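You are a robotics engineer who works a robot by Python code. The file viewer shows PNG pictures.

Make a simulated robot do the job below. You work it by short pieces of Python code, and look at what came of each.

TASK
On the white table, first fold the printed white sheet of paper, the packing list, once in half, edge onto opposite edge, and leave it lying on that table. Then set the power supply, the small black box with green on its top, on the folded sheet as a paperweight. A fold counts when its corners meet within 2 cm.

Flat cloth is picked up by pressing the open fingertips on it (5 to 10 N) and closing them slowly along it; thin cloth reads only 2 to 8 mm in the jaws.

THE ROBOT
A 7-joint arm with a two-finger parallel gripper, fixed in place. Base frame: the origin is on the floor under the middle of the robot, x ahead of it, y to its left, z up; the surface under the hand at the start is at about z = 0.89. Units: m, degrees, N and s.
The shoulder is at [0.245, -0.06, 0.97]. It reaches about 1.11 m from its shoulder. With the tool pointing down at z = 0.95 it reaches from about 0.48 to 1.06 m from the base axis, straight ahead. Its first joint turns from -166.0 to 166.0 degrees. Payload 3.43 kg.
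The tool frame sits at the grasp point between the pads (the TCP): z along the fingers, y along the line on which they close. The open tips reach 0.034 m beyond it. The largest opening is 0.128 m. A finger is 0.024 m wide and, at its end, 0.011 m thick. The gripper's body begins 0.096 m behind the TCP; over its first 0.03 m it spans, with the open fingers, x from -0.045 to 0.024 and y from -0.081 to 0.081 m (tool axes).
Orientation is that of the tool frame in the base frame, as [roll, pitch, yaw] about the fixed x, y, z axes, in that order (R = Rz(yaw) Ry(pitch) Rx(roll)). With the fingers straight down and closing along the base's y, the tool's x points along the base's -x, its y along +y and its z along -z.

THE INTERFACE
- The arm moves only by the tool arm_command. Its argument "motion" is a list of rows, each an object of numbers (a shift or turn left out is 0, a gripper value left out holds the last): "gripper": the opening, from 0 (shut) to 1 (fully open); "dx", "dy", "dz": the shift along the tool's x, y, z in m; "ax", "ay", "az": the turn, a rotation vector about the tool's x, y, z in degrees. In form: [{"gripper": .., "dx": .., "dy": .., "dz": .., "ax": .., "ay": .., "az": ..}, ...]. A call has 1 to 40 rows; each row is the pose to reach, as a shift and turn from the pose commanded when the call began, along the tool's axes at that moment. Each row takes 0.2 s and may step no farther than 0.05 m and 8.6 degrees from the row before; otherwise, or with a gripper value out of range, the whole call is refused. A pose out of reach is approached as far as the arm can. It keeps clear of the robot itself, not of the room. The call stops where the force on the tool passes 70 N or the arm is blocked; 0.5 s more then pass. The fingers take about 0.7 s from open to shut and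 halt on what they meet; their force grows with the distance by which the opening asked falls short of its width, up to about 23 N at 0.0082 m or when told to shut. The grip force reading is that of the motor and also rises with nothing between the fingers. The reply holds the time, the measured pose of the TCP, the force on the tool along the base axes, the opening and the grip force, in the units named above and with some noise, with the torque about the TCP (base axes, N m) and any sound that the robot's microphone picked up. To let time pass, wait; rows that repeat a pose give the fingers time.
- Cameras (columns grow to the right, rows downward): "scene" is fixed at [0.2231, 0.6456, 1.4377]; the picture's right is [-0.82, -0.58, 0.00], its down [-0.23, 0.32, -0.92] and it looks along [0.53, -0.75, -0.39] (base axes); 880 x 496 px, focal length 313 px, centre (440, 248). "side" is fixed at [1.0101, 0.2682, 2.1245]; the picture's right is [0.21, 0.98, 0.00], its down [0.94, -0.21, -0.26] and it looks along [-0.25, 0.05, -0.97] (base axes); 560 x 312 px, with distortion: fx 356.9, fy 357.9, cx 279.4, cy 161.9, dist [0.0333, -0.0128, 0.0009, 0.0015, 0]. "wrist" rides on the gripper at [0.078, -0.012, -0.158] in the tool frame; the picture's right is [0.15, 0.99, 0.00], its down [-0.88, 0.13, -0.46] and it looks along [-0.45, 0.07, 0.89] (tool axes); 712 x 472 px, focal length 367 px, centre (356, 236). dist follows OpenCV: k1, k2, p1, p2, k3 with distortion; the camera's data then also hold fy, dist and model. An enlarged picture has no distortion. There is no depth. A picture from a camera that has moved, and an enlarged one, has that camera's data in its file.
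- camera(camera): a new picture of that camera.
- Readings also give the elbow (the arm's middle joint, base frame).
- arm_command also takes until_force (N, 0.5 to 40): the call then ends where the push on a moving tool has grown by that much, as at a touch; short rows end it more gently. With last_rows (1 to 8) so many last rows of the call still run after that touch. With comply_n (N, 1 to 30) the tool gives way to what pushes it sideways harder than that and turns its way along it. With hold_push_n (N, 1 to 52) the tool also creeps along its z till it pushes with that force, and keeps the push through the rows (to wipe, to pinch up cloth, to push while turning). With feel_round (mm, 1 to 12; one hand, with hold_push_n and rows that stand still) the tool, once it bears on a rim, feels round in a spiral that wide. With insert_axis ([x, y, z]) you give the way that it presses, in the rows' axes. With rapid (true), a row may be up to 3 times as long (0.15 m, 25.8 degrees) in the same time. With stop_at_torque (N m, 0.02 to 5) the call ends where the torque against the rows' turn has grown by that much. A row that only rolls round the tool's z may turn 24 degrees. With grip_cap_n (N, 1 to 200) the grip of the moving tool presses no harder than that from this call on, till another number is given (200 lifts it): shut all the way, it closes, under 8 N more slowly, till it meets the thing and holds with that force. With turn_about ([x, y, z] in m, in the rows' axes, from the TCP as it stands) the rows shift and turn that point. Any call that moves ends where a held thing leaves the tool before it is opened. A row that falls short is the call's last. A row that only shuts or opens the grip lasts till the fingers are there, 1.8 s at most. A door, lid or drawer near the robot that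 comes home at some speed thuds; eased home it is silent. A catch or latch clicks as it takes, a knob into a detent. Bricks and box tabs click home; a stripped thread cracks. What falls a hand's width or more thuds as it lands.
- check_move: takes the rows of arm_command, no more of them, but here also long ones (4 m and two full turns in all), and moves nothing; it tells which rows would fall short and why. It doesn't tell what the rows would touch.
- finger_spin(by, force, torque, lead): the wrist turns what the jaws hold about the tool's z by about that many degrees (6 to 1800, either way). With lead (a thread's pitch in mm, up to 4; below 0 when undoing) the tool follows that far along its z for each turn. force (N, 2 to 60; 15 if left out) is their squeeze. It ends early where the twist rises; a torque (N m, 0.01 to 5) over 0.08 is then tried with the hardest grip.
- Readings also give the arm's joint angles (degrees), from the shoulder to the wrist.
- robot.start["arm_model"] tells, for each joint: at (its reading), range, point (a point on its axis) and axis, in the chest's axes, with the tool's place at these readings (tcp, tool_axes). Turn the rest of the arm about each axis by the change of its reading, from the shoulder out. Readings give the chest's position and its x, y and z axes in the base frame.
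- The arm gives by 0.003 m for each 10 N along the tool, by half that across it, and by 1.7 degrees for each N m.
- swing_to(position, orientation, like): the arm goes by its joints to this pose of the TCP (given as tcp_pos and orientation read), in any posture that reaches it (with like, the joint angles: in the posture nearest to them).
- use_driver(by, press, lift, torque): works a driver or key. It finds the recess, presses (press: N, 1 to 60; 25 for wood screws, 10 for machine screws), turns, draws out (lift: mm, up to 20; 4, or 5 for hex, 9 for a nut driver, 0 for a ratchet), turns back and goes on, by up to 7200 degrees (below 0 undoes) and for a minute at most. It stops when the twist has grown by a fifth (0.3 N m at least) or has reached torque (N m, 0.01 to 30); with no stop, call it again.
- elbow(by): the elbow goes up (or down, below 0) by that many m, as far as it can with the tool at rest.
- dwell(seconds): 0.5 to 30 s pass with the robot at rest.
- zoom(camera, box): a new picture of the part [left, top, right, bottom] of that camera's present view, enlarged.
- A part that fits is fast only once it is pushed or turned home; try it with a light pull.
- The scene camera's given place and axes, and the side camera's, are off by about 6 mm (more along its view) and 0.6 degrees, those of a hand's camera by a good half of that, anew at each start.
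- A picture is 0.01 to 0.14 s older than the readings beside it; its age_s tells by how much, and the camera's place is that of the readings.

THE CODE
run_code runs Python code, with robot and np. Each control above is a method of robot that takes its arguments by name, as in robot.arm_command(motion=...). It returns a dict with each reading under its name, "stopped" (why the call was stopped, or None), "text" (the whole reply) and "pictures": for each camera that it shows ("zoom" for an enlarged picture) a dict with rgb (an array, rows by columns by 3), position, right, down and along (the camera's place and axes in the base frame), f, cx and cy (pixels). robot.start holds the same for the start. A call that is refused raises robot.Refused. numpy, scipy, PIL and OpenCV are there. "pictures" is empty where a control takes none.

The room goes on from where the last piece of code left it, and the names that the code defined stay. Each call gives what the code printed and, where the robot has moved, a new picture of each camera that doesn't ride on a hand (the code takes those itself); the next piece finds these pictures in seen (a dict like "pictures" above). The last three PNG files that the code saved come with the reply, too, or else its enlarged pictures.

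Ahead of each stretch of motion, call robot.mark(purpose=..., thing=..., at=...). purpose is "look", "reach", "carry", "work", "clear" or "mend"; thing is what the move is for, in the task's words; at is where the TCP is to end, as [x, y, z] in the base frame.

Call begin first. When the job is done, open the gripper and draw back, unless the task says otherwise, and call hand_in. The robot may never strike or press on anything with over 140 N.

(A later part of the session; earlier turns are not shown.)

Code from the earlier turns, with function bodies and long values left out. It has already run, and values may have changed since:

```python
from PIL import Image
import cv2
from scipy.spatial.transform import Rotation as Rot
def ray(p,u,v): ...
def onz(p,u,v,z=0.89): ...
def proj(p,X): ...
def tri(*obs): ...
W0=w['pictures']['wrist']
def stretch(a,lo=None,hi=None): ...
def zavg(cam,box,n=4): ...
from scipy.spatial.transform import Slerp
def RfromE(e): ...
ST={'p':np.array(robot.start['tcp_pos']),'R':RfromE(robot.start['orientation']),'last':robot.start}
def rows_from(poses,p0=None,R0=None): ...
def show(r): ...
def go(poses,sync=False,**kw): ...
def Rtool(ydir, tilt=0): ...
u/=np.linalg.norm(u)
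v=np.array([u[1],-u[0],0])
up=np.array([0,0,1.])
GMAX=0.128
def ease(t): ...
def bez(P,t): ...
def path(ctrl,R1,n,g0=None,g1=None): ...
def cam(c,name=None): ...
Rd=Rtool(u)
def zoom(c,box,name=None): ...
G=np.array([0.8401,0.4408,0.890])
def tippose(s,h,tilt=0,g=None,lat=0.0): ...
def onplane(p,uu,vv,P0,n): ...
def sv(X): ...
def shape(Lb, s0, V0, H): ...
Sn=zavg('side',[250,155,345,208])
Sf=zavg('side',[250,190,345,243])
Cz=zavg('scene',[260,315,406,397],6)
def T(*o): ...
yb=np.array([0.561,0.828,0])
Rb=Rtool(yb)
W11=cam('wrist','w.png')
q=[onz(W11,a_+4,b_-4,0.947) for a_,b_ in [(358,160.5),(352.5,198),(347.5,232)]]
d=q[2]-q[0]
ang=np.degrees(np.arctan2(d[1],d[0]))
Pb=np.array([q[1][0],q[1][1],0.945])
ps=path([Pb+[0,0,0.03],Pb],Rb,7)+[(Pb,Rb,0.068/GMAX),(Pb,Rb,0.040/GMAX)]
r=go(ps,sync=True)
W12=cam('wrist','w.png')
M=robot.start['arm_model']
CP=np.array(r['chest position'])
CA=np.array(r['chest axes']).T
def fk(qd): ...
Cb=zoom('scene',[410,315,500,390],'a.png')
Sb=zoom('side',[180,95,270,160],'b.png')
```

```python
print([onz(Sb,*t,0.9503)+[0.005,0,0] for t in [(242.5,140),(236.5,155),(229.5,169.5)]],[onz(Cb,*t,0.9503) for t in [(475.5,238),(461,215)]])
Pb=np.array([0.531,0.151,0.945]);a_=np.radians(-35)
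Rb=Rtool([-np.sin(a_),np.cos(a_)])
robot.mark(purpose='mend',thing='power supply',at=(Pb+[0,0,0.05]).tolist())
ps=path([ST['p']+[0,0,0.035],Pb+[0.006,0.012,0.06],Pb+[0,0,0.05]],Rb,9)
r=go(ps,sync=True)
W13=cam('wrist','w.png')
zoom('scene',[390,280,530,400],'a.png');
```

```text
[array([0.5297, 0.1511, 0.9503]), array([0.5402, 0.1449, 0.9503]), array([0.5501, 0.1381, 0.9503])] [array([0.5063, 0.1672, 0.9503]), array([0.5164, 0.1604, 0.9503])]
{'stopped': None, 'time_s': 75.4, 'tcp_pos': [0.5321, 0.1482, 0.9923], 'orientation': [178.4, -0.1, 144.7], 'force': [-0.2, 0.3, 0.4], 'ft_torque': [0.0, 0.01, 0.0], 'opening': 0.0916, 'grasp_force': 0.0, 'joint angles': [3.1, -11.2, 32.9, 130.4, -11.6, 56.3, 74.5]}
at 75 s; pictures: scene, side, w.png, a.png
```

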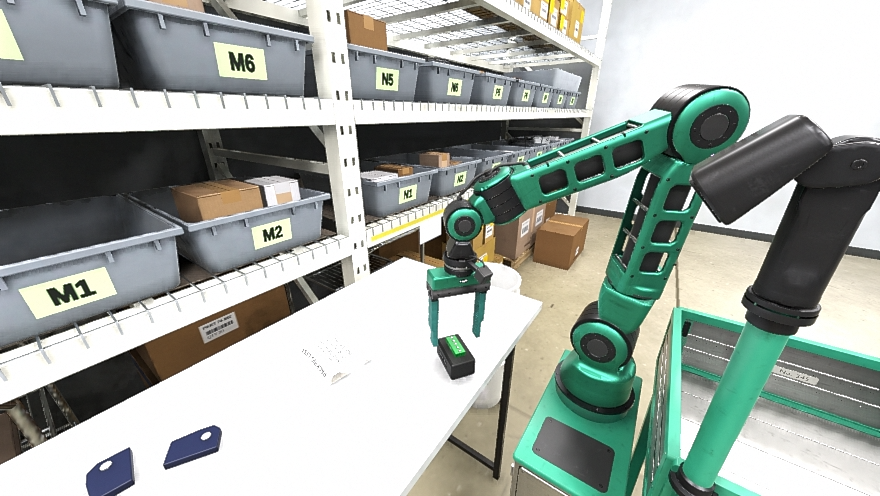

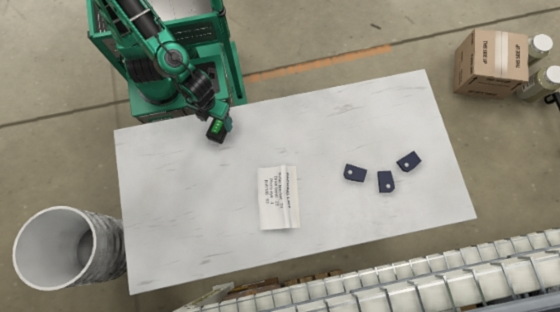

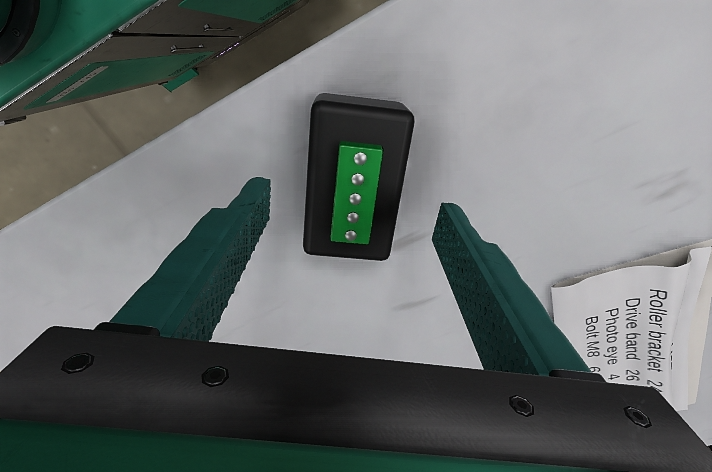

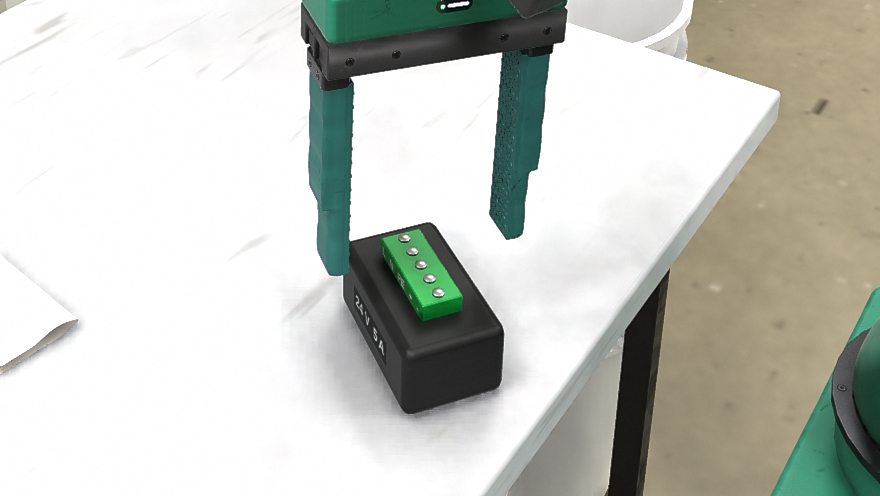

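```python
ST['R']=RfromE(r['orientation'])
q=[onz(W13,a_+4,b_-4,0.947) for a_,b_ in [(360,158.5),(355,198.5),(350.5,235.5)]];print(q)
d=q[2]-q[0];print(np.degrees(np.arctan2(d[1],d[0])))
assert np.linalg.norm(q[1][:2]-Pb[:2])<0.006
robot.mark(purpose='reach',thing='power supply',at=Pb.tolist())
ps=[(np.array([Pb[0],Pb[1],z]),Rb,None) for z in (0.98,0.968,0.956,0.945)]
r=go(ps,sync=True,until_force=6)
W14=cam('wrist','w.png')
zoom('scene',[390,280,530,400],'a.png');
```

```text
[array([0.5126, 0.1662, 0.947 ]), array([0.5326, 0.153 , 0.947 ]), array([0.553 , 0.1397, 0.947 ])]
-33.213310403387915
{'stopped': None, 'time_s': 77.7, 'tcp_pos': [0.5308, 0.1527, 0.9454], 'orientation': [179.8, -0.1, 145.0], 'force': [-0.3, 0.4, 1.0], 'ft_torque': [0.0, 0.03, -0.04], 'opening': 0.0916, 'grasp_force': 0.0, 'joint angles': [1.8, -5.9, 36.5, 134.0, -5.0, 49.9, 73.4]}
at 78 s; pictures: scene, side, w.png, a.png
```

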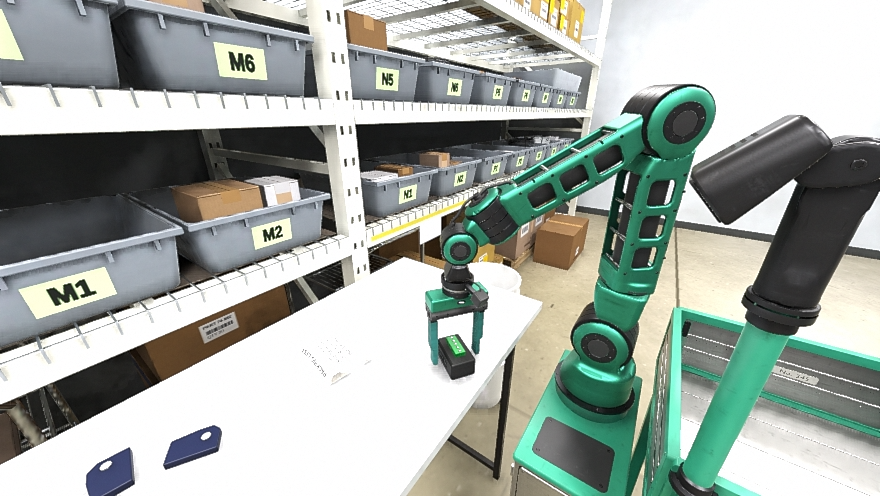

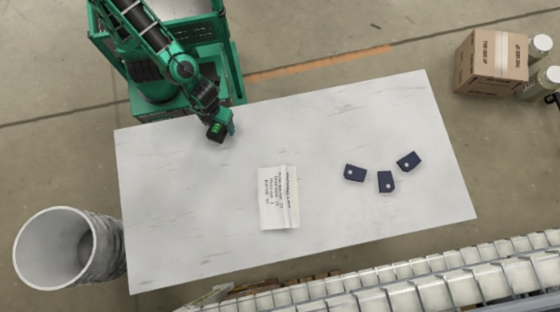

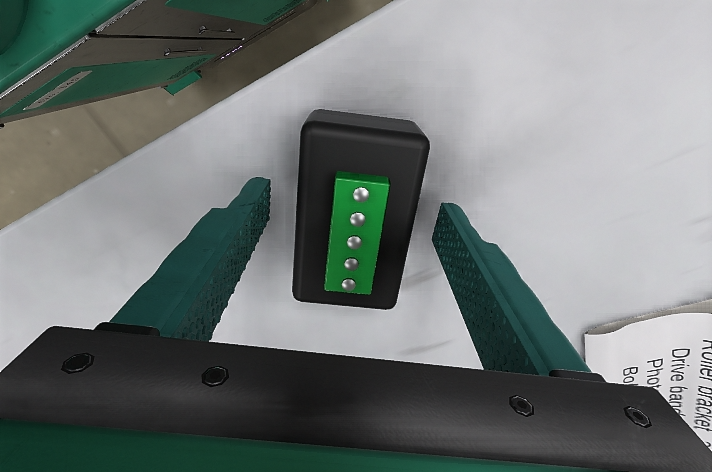

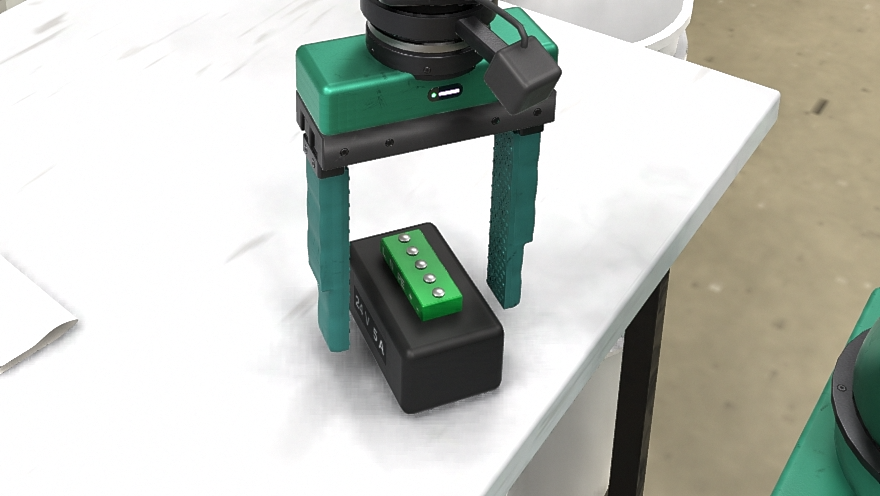

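```python
p=ST['p'].copy()
r=go([(p,Rb,0.040/GMAX)],sync=True)
assert 0.05<r['opening']<0.066 and r['grasp_force']>15
zg=r['tcp_pos'][2]
sP=-0.155
Pp=G+sP*u-0.002*v;Pp[2]=zg+0.002
robot.mark(purpose='carry',thing='power supply',at=Pp.tolist())
ps=path([ST['p']+[0,0,0.11],Pp+[-0.02,-0.01,0.11],Pp+[0,0,0.035]],Rd,18)
r=go(ps,sync=True)
W15=cam('wrist','w.png')
SZ=zoom('side',[220,150,340,240],'a.png');CZ=zoom('scene',[260,300,420,400],'b.png');
print(sv(ST['p']))
```

```text
{'stopped': None, 'time_s': 79.1, 'tcp_pos': [0.5307, 0.1532, 0.9455], 'orientation': [179.9, -0.2, 145.0], 'force': [0.4, -0.4, 0.6], 'ft_torque': [-0.01, 0.0, 0.04], 'opening': 0.06, 'grasp_force': 22.5, 'joint angles': [1.8, -5.8, 36.5, 133.9, -5.0, 50.0, 73.5]}
{'stopped': None, 'time_s': 83.6, 'tcp_pos': [0.8139, 0.2881, 0.9849], 'orientation': [179.7, 0.2, 171.4], 'force': [0.2, -0.4, -2.6], 'ft_torque': [0.02, 0.03, -0.05], 'opening': 0.06, 'grasp_force': 22.7, 'joint angles': [-23.5, 30.7, 18.7, 79.6, 27.1, 67.9, 22.8]}
[-0.1549 -0.0029  0.0949]
at 84 s; pictures: scene, side, w.png, a.png, b.png
```

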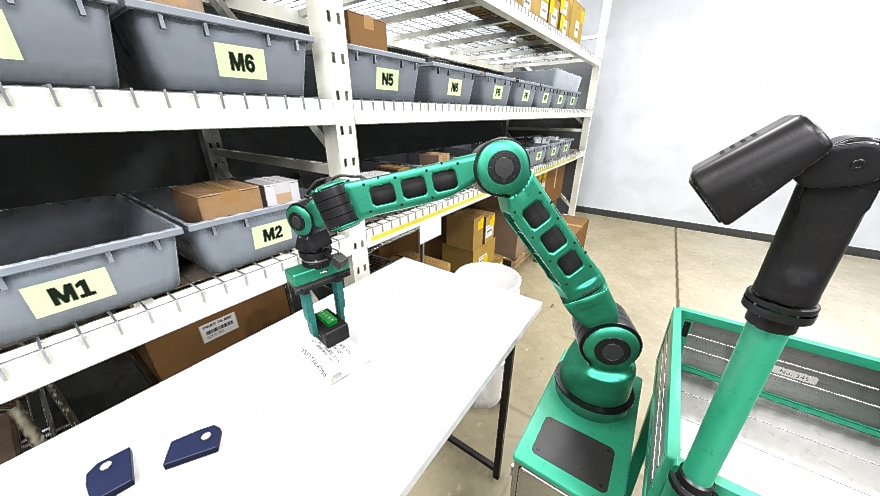

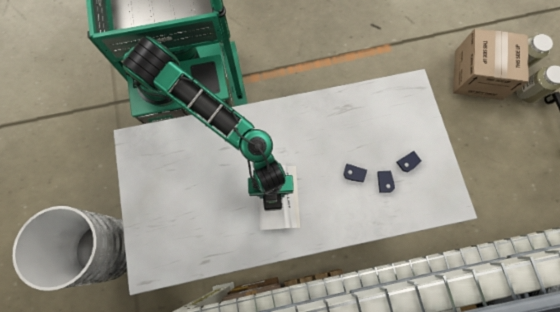

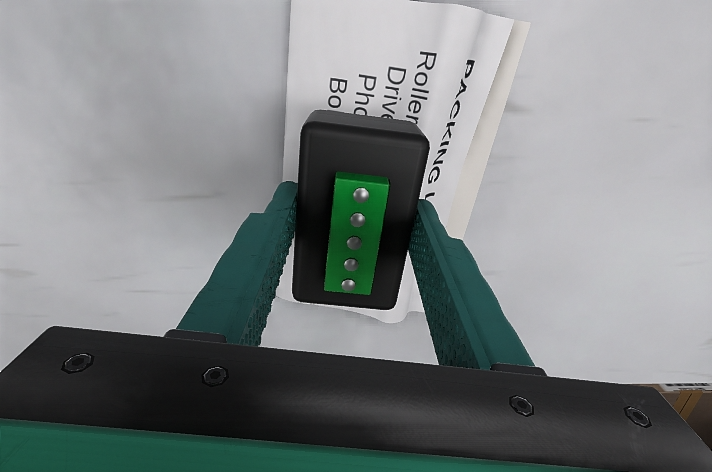

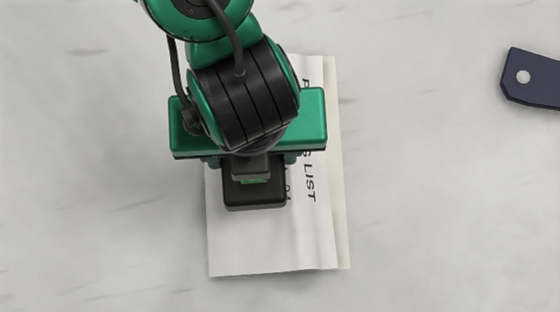

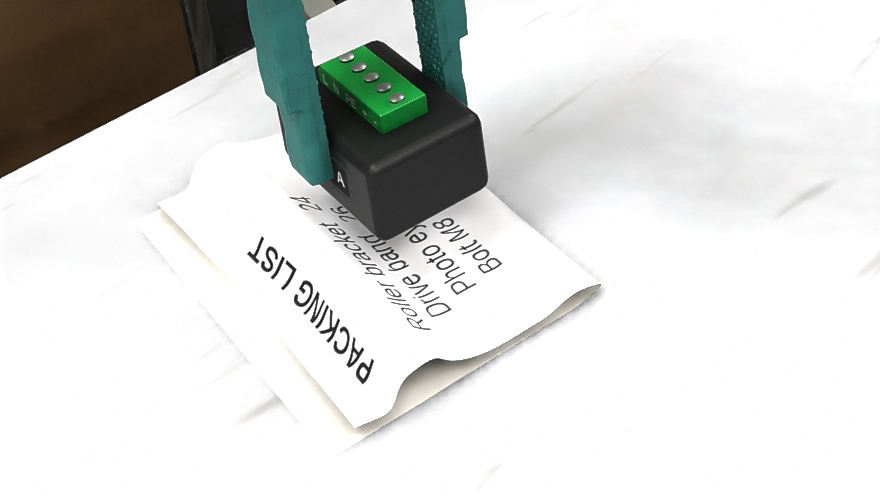

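```python
ST['R']=Slerp([0,1],Rot.concatenate([Rd,RfromE(r['orientation'])]))(0.7)
ps=[(np.array([Pp[0],Pp[1],z]),Rd,None) for z in (0.975,0.965,0.959,0.955,0.952,0.950,0.9485,0.947,0.946,0.945)]
r=go(ps,sync=True,until_force=3.5)
W16=cam('wrist','w.png')
SZ=zoom('side',[220,150,340,240],'a.png');CZ=zoom('scene',[260,315,406,397],'b.png');
print(sv(ST['p']))
```

```text
{'stopped': "stopped in row 10: the force on the tool changed by as much as was asked; the commanded pose now lies on the row's line, as far along as the tool got", 'time_s': 86.8, 'tcp_pos': [0.8147, 0.2861, 0.9458], 'orientation': [179.7, 0.2, 171.4], 'force': [0.2, 0.1, -0.2], 'ft_torque': [-0.01, 0.0, 0.01], 'opening': 0.06, 'grasp_force': 22.9, 'joint angles': [-21.7, 32.4, 20.7, 83.0, 25.8, 63.1, 24.6]}
[-0.1568 -0.0018  0.0558]
at 87 s; pictures: scene, side, w.png, a.png, b.png
```

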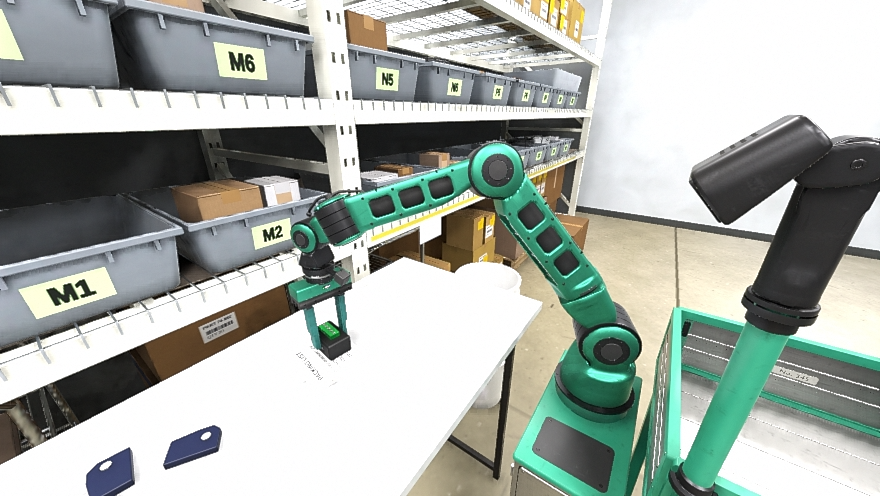

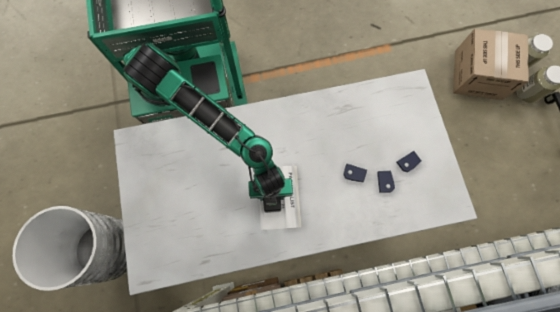

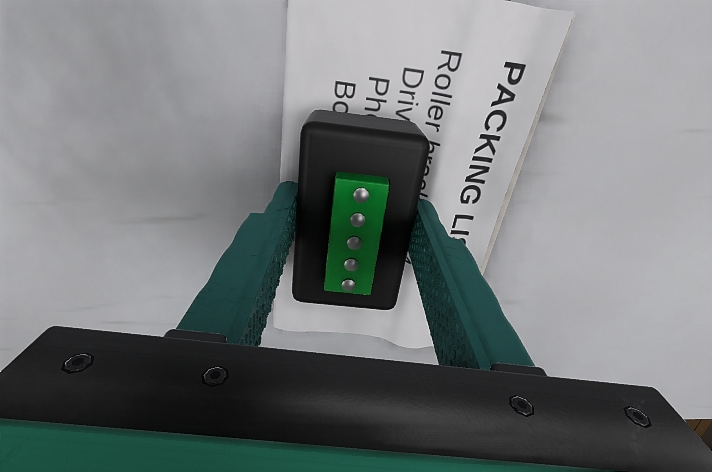

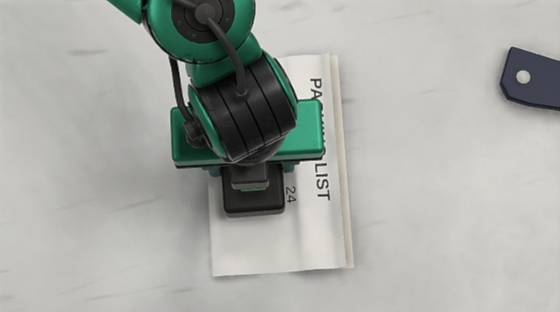

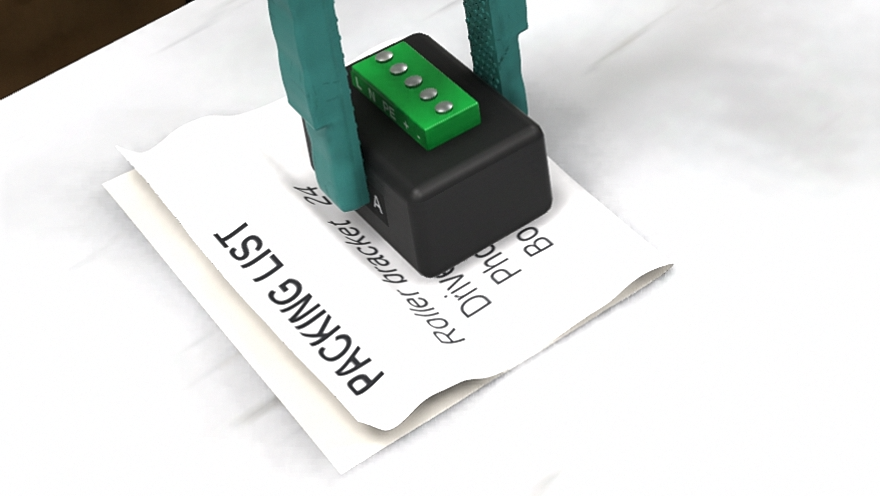

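```python
def meas_pics():
    global Sn,Sf,Cz,Cn,Cf
    Sn=zavg('side',[250,155,345,208]);Sf=zavg('side',[250,190,345,243])
    Image.fromarray(cv2.resize(np.vstack([stretch(Sn['rgb'],150,240)[:156],stretch(Sf['rgb'],150,240)[156:]]),None,fx=2,fy=2,interpolation=cv2.INTER_CUBIC)).save('a.png')
    Cz=zavg('scene',[260,315,406,397],6)
    Image.fromarray(stretch(Cz['rgb'],215,255)).save('b.png')
meas_pics()
Wz=zavg('wrist',[440,0,620,120]);Image.fromarray(Wz['rgb']).save('c.png')
```

```text
at 87 s; pictures: a.png, b.png, c.png
```

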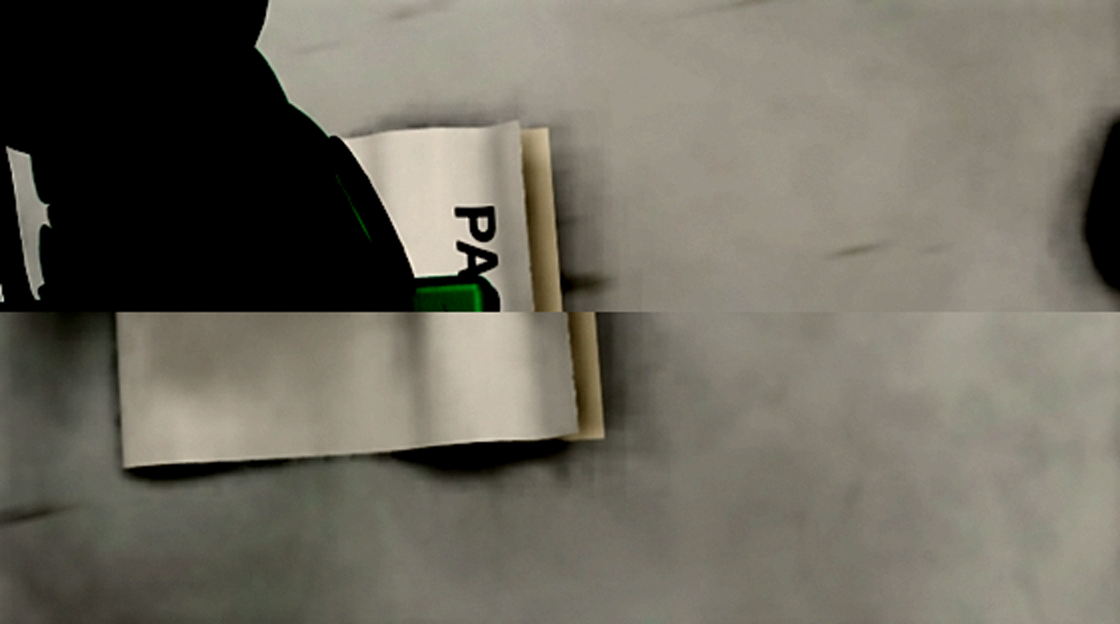

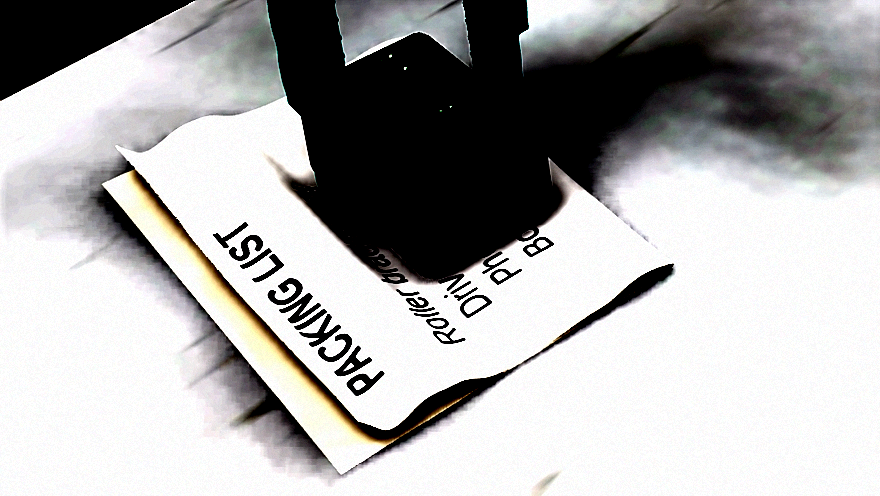

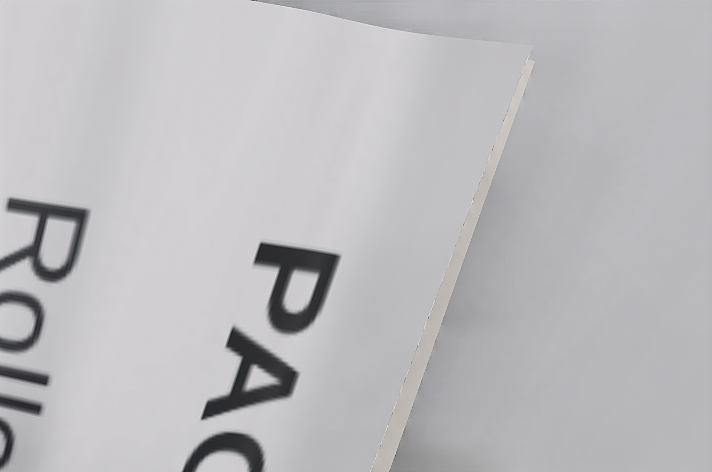

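```python
An=T((Sn,548/2,128.5/2),(Cz,342,474));Bn=T((Sn,519/2,121/2),(Cz,356,421))
Af=T((Sf,604/2,438/2),(Cz,103,184.5));Bf=T((Sf,577.5/2,433/2),(Cz,116,145.5))
for n_,q in dict(An=An,Bn=Bn,Af=Af,Bf=Bf).items(): print(n_,q)
print(np.linalg.norm(An[0]-Bn[0]),np.linalg.norm(Af[0]-Bf[0]))
P0=onz(Cz,342,474,0.891)
pts=[(356,421),(372,427),(390,430),(402,422),(416,407),(440,391),(465,380),(495,375),(530,356),(580,323),(620,292),(655,268),(673,264)]
pr=np.array([sv(onplane(Cz,*q,P0,v)) for q in pts]);d=np.diff(pr,axis=0)
print(np.c_[pr[1:,[0,2]],np.cumsum(np.linalg.norm(d,axis=1)),np.degrees(np.arctan2(d[:,2],-d[:,0]))]);print(pr[0],sv(P0))
```

```text
An (array([-0.0626, -0.1143,  0.0041]), [np.float64(0.0022), np.float64(0.0022)])
Bn (array([-0.0718, -0.1127,  0.021 ]), [np.float64(0.0026), np.float64(0.0026)])
Af (array([-0.0624,  0.1004,  0.0049]), [np.float64(0.0027), np.float64(0.0027)])
Bf (array([-0.0707,  0.0998,  0.0209]), [np.float64(0.0028), np.float64(0.0028)])
0.01935308858608107 0.018049778554781543
[[ -0.0746   0.0132   0.0083 -53.3159]
 [ -0.0805   0.0072   0.0166 -45.3523]
 [ -0.0851   0.0075   0.0213   3.4562]
 [ -0.091    0.0102   0.0278  25.48  ]
 [ -0.1005   0.0108   0.0373   3.5859]
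 [ -0.1103   0.009    0.0472 -10.8451]
 [ -0.1217   0.003    0.0602 -27.5023]
 [ -0.1363   0.0018   0.0748  -4.5764]
 [ -0.1582   0.0028   0.0967   2.6092]
 [ -0.1766   0.0058   0.1153   9.2501]
 [ -0.193    0.007    0.1318   4.2046]
 [ -0.2012   0.0037   0.1406 -22.4182]]
[-0.0697 -0.1107  0.0198] [-0.0615 -0.1107  0.001 ]
at 87 s; pictures: none, as the robot has not moved
```

```python
Cold=zoom('scene',[190,320,390,440])
for lat in (-0.1056,-0.1075):
    pts=[(355,395),(372,395),(388,394),(405,381),(440,360),(470,348),(490,337)]
    print(np.array([sv(onplane(Cold,*q,G+lat*v,v)) for q in pts])[:,[0,2]].T)
    print('far',sv(onplane(Cold,254,160,G+(lat+0.215)*v,v)))
Image.fromarray(Cz['rgb']).save('b.png')
```

```text
[[ 0.0299  0.0235  0.0172  0.009  -0.0076 -0.0216 -0.0316]
 [ 0.0123  0.0066  0.0016  0.0031  0.0028 -0.001  -0.0017]]
far [0.0121 0.1094 0.004 ]
[[ 0.0302  0.0238  0.0175  0.0094 -0.0072 -0.0212 -0.0311]
 [ 0.0142  0.0085  0.0035  0.005   0.0048  0.001   0.0002]]
far [0.0123 0.1075 0.0053]
at 87 s; pictures: b.png
```

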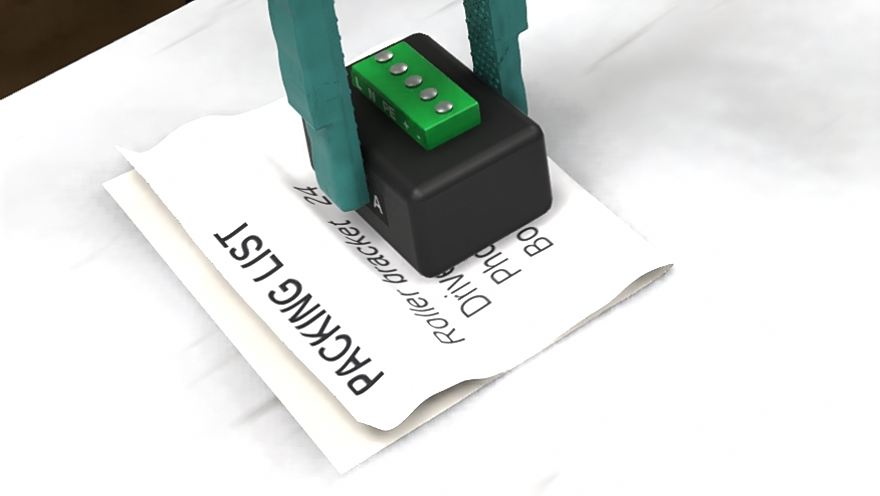

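```python
sP=-0.096
Pp=G+sP*u-0.002*v;Pp[2]=0.946
robot.mark(purpose='mend',thing='power supply',at=Pp.tolist())
ST['R']=Slerp([0,1],Rot.concatenate([Rd,RfromE(r['orientation'])]))(0.7)
ps=path([ST['p']+[0,0,0.035],ST['p']+[0,0,0.04],Pp+[0,0,0.036],Pp+[0,0,0.027]],Rd,12)
r=go(ps,sync=True)
W17=cam('wrist','w.png')
meas_pics()
print(sv(ST['p']))
```

```text
{'stopped': None, 'time_s': 89.4, 'tcp_pos': [0.8261, 0.3482, 0.9731], 'orientation': [-179.8, -0.2, 171.5], 'force': [-0.6, 0.4, -2.2], 'ft_torque': [0.01, 0.02, -0.03], 'opening': 0.0596, 'grasp_force': 22.7, 'joint angles': [-31.2, 37.0, 14.4, 69.8, 29.4, 71.4, 23.2]}
[-0.0937  0.0001  0.0831]
at 89 s; pictures: scene, side, w.png, a.png, b.png
```

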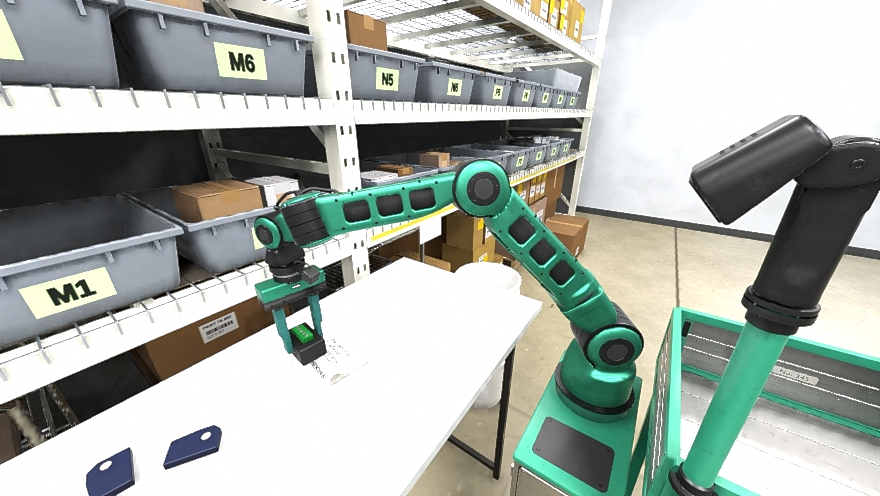

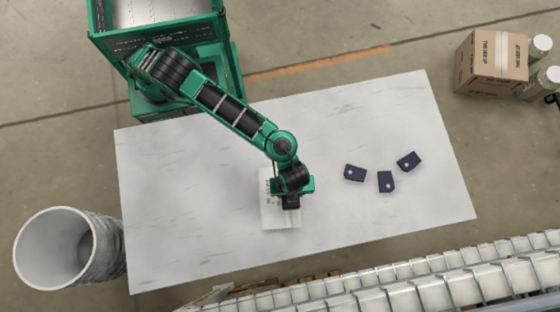

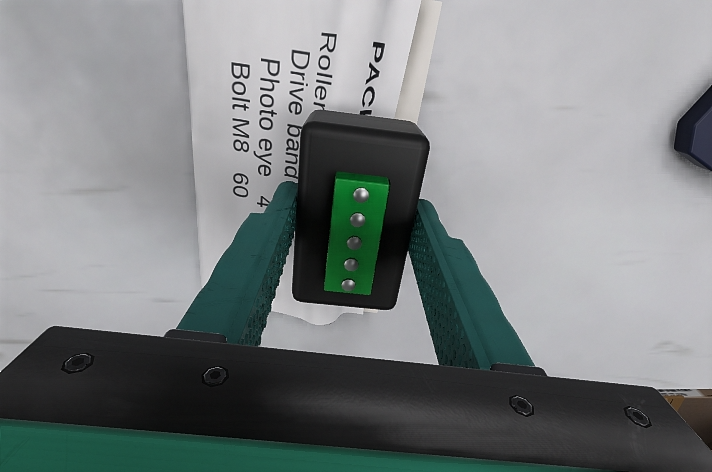

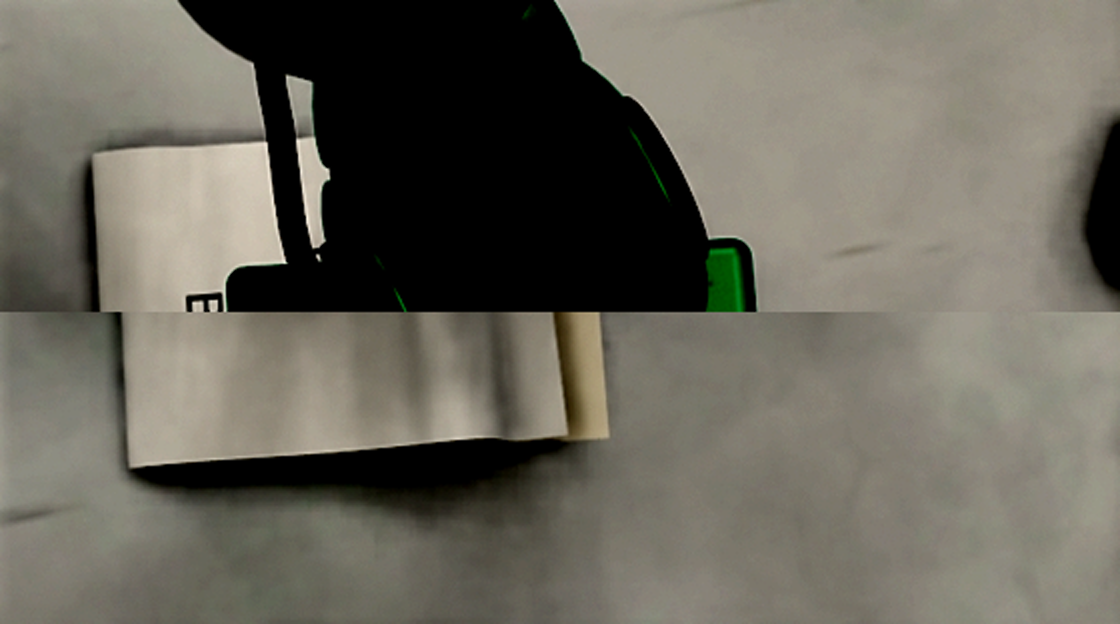

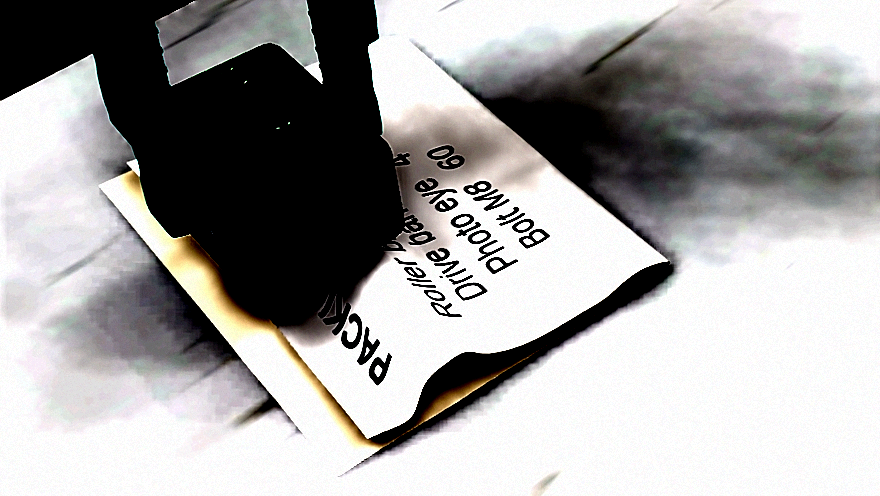

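```python
ST['R']=Slerp([0,1],Rot.concatenate([Rd,RfromE(r['orientation'])]))(0.5)
robot.mark(purpose='carry',thing='power supply',at=Pp.tolist())
ps=[(np.array([Pp[0],Pp[1],z]),Rd,None) for z in (0.969,0.965,0.962,0.959,0.956)]
r=go(ps,sync=True,until_force=3.5)
W17=cam('wrist','w.png')
CZ=zoom('scene',[260,315,406,397],'b.png');SZ=zoom('side',[220,150,340,240],'a.png')
print(sv(ST['p']))
```

```text
{'stopped': None, 'time_s': 90.7, 'tcp_pos': [0.8218, 0.3465, 0.9541], 'orientation': [-179.8, -0.2, 171.5], 'force': [-0.3, 0.5, -1.9], 'ft_torque': [-0.01, 0.02, -0.01], 'opening': 0.0596, 'grasp_force': 23.1, 'joint angles': [-29.9, 37.2, 16.2, 72.4, 29.0, 68.8, 24.1]}
[-0.096  -0.0039  0.0641]
at 91 s; pictures: scene, side, w.png, b.png, a.png
```

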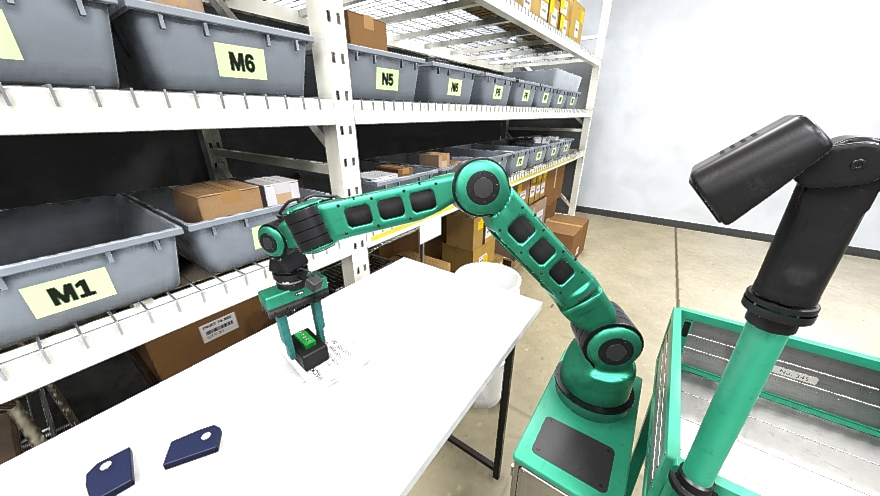

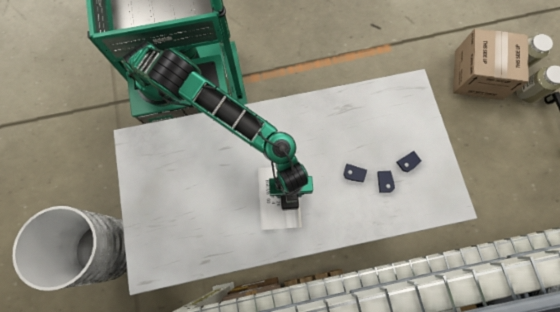

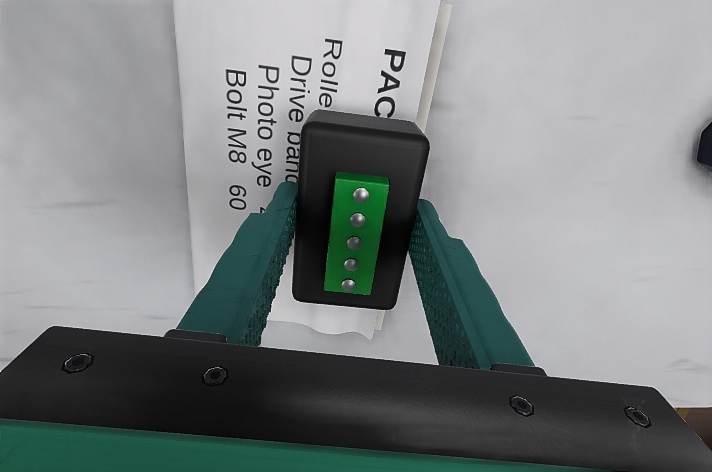

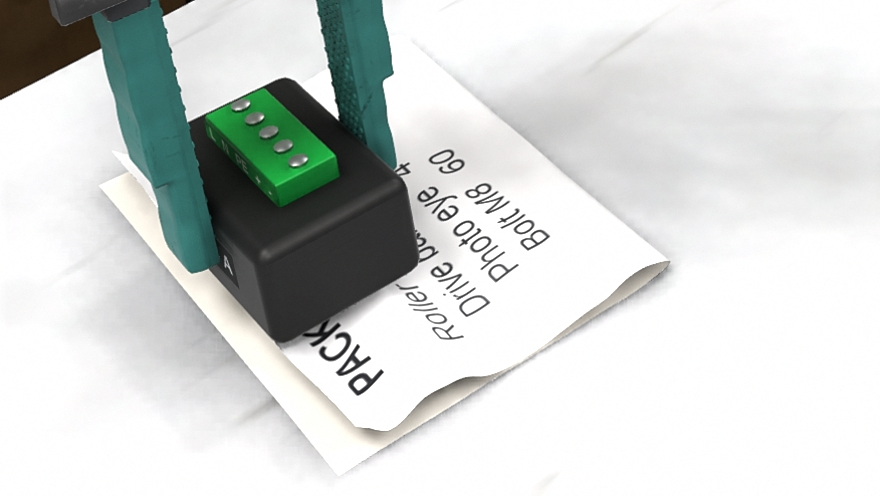

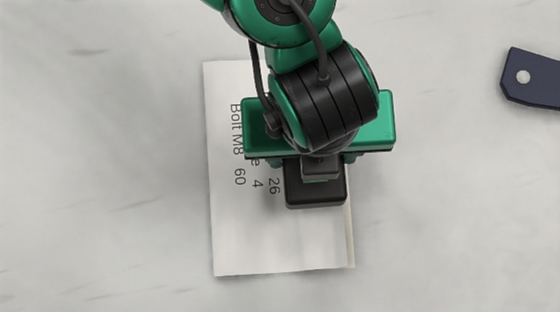

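```python
p=ST['p'].copy()
ps=[(np.array([p[0],p[1],z])+u*0.001,Rd,None) for z in (0.952,0.950,0.9485,0.947,0.946,0.945,0.944,0.943)]
r=go(ps,sync=True,until_force=3.5)
W18=cam('wrist','w.png')
meas_pics();Image.fromarray(Cz['rgb']).save('b.png')
print(sv(ST['p']))
```

```text
{'stopped': "stopped in row 8: the force on the tool changed by as much as was asked; the commanded pose now lies on the row's line, as far along as the tool got", 'time_s': 93.1, 'tcp_pos': [0.8231, 0.3461, 0.9454], 'orientation': [-179.9, -0.1, 171.5], 'force': [-0.8, 0.7, 0.4], 'ft_torque': [0.08, 0.0, 0.04], 'opening': 0.0596, 'grasp_force': 23.0, 'joint angles': [-29.4, 37.6, 16.9, 73.2, 28.7, 67.5, 24.6]}
[-0.0962 -0.0025  0.0554]
at 93 s; pictures: scene, side, w.png, a.png, b.png
```

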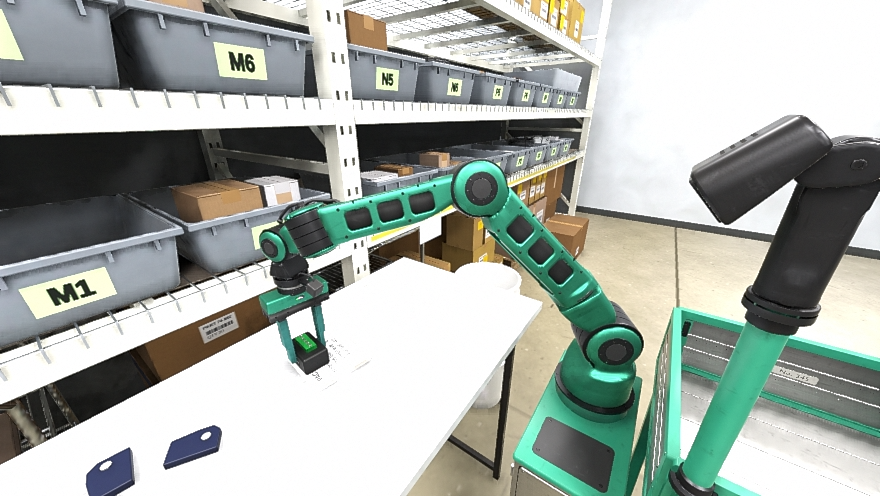

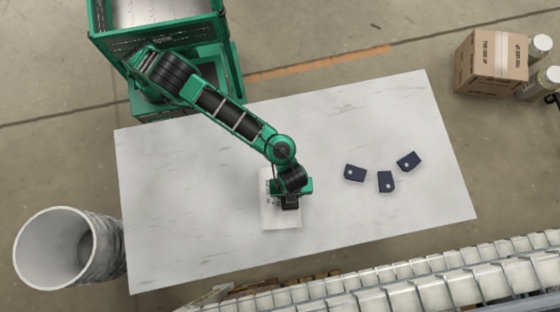

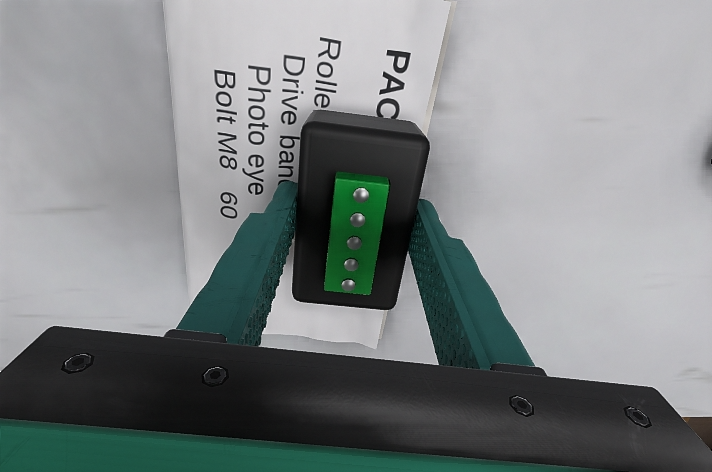

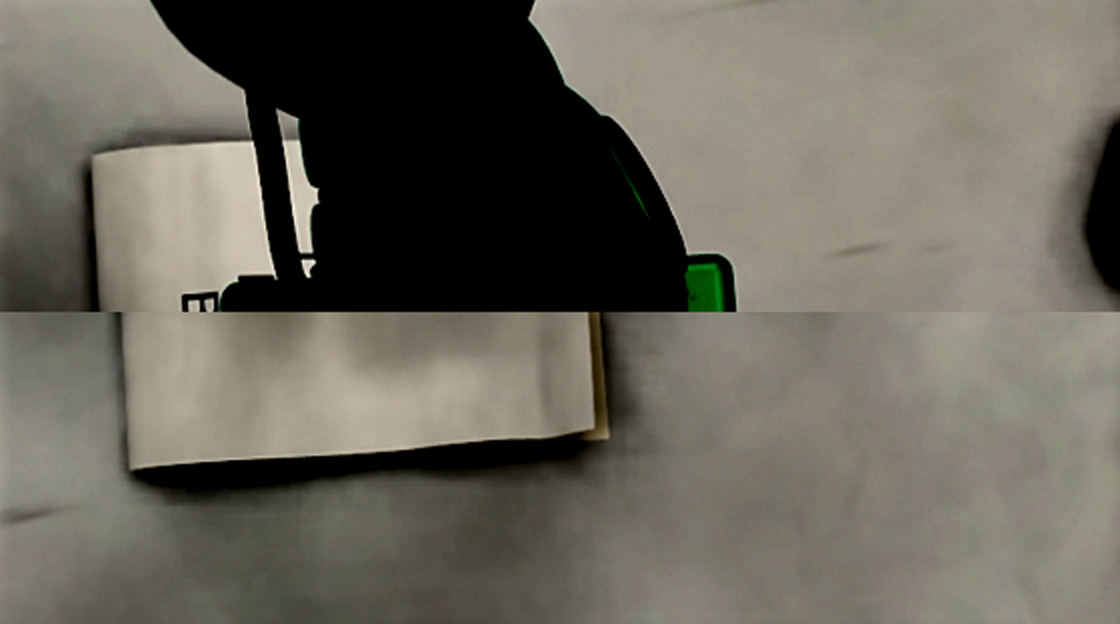

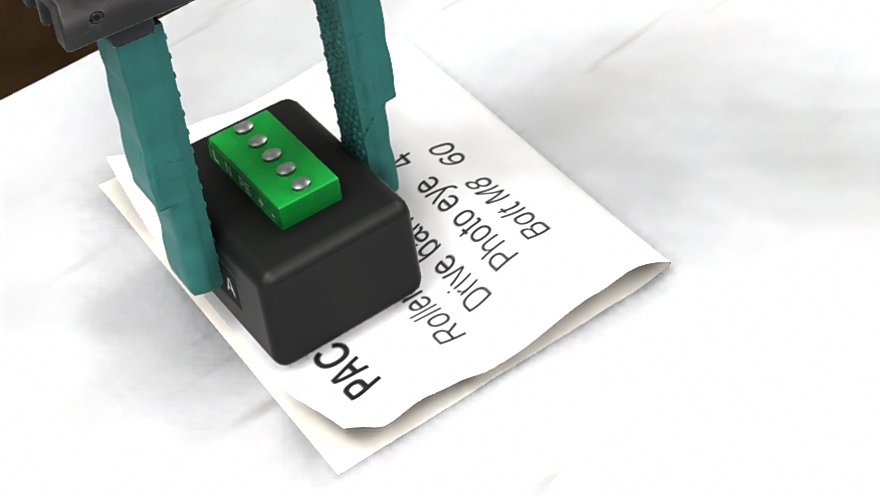

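```python
Af=T((Sf,609/2,439/2),(Cz,99,187));Bf=T((Sf,593/2,429/2),(Cz,106,157))
print(Af,Bf,np.linalg.norm(Af[0]-Bf[0]))
P0=onz(Cz,337,475,0.891)
for dl in (0,0.001,0.002):
    b_=onplane(Cz,344,428,P0+dl*v,v);print(sv(P0),sv(b_),np.linalg.norm(b_-P0))
```

```text
(array([-0.0608,  0.1008,  0.0043]), [np.float64(0.0027), np.float64(0.0027)]) (array([-0.0659,  0.0988,  0.0183]), [np.float64(0.0029), np.float64(0.0029)]) 0.015022365947371987
[-0.06   -0.1099  0.001 ] [-0.0655 -0.1099  0.019 ] 0.018826294996154513
[-0.06   -0.1099  0.001 ] [-0.0659 -0.1089  0.018 ] 0.018008304549285967
[-0.06   -0.1099  0.001 ] [-0.0662 -0.1079  0.017 ] 0.017273371380229333
at 93 s; pictures: none, as the robot has not moved
```

```python
p=ST['p'].copy()
Pc=p+0.085*up-0.03*v
robot.mark(purpose='clear',thing='power supply',at=Pc.tolist())
ps=[(p,Rd,0.088/GMAX)]+path([p+0.06*up,p+0.08*up,Pc],Rd,10)
r=go(ps,sync=True)
W19=cam('wrist','w.png')
meas_pics()
Wz=zavg('wrist',[380,20,500,100]);Image.fromarray(stretch(Wz['rgb'],120,220)).save('a.png')
print(sv(ST['p']))
```

```text
{'stopped': None, 'time_s': 96.2, 'tcp_pos': [0.7937, 0.3511, 1.0298], 'orientation': [-179.8, -0.2, 171.5], 'force': [-0.2, 0.2, -0.5], 'ft_torque': [0.02, 0.01, -0.01], 'opening': 0.0878, 'grasp_force': 0.1, 'joint angles': [-34.2, 32.3, 12.3, 69.7, 30.7, 76.4, 23.2]}
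[-0.0957 -0.0324  0.1398]
at 96 s; pictures: scene, side, w.png, b.png, a.png
```

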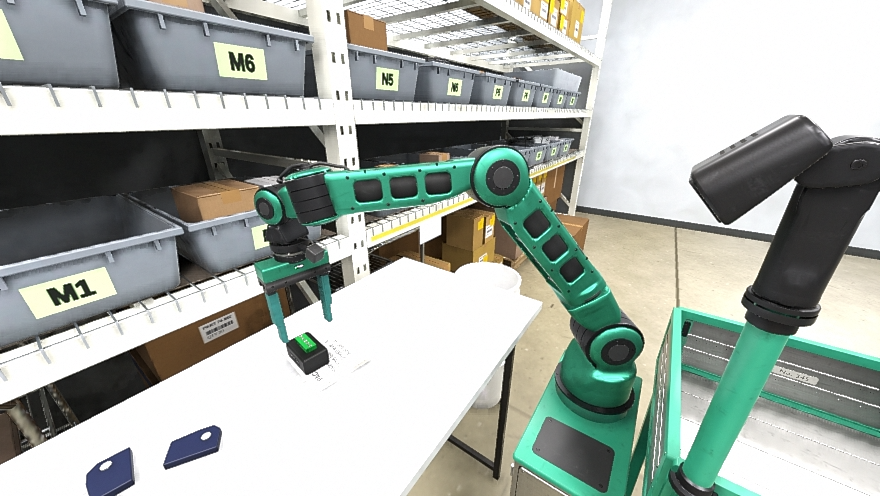

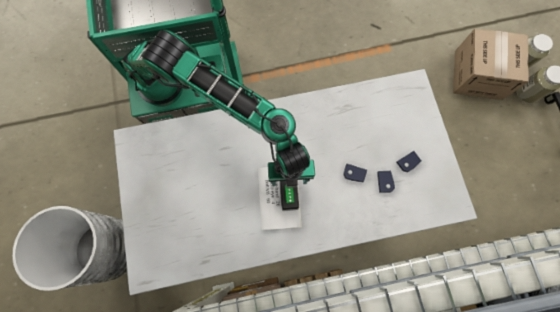

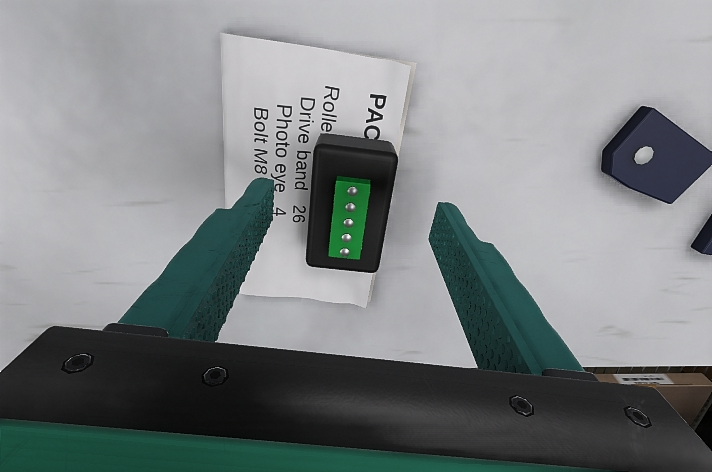

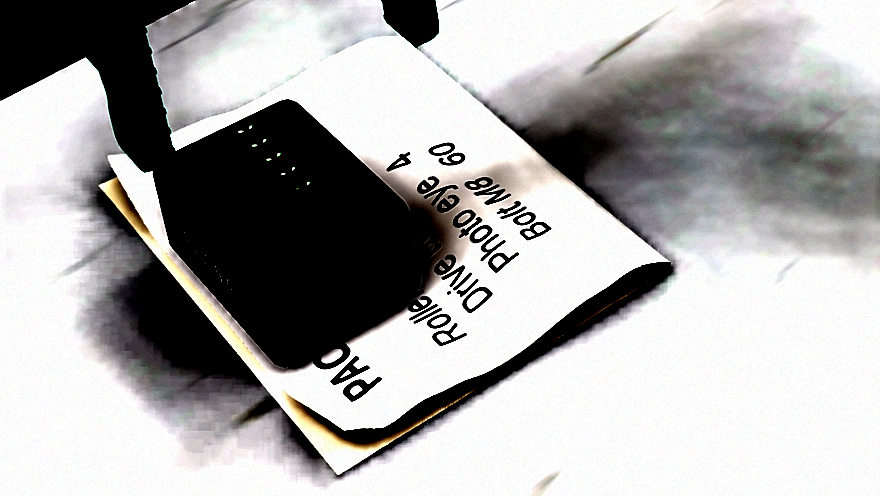

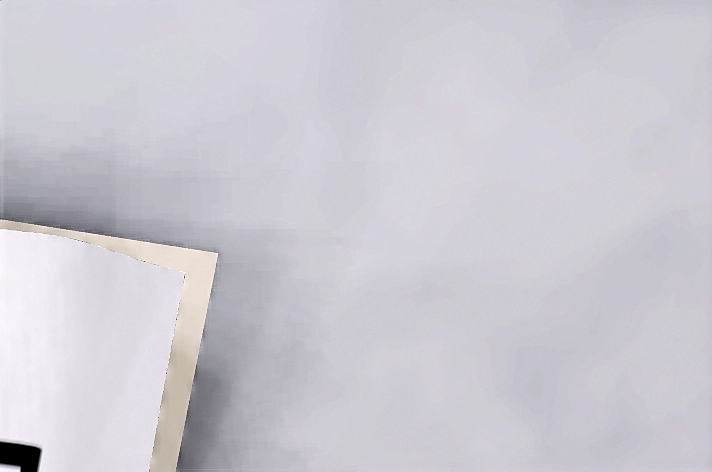

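```python
An=T((Wz,218,253),(Cz,337,475));Bn=T((Wz,185.5,272),(Cz,345,430))
print(An,Bn,np.linalg.norm(An[0]-Bn[0]))
Wf=zavg('wrist',[310,260,430,340]);Image.fromarray(stretch(Wf['rgb'],120,220)).save('a.png')
Image.fromarray(cv2.resize(stretch(Sf['rgb'],150,240),None,fx=2,fy=2,interpolation=cv2.INTER_CUBIC)).save('b.png')
im=stretch(Cz['rgb'],200,255)
Image.fromarray(np.hstack([cv2.resize(im[130:220,70:160],None,fx=6,fy=6,interpolation=cv2.INTER_CUBIC),cv2.resize(im[400:490,300:390],None,fx=6,fy=6,interpolation=cv2.INTER_CUBIC)])).save('c.png')
```

```text
(array([-0.0611, -0.1073, -0.0018]), [np.float64(0.0002), np.float64(0.0002)]) (array([-0.0671, -0.1049,  0.0131]), [np.float64(0.0002), np.float64(0.0002)]) 0.016261731759578135
at 96 s; pictures: a.png, b.png, c.png
```

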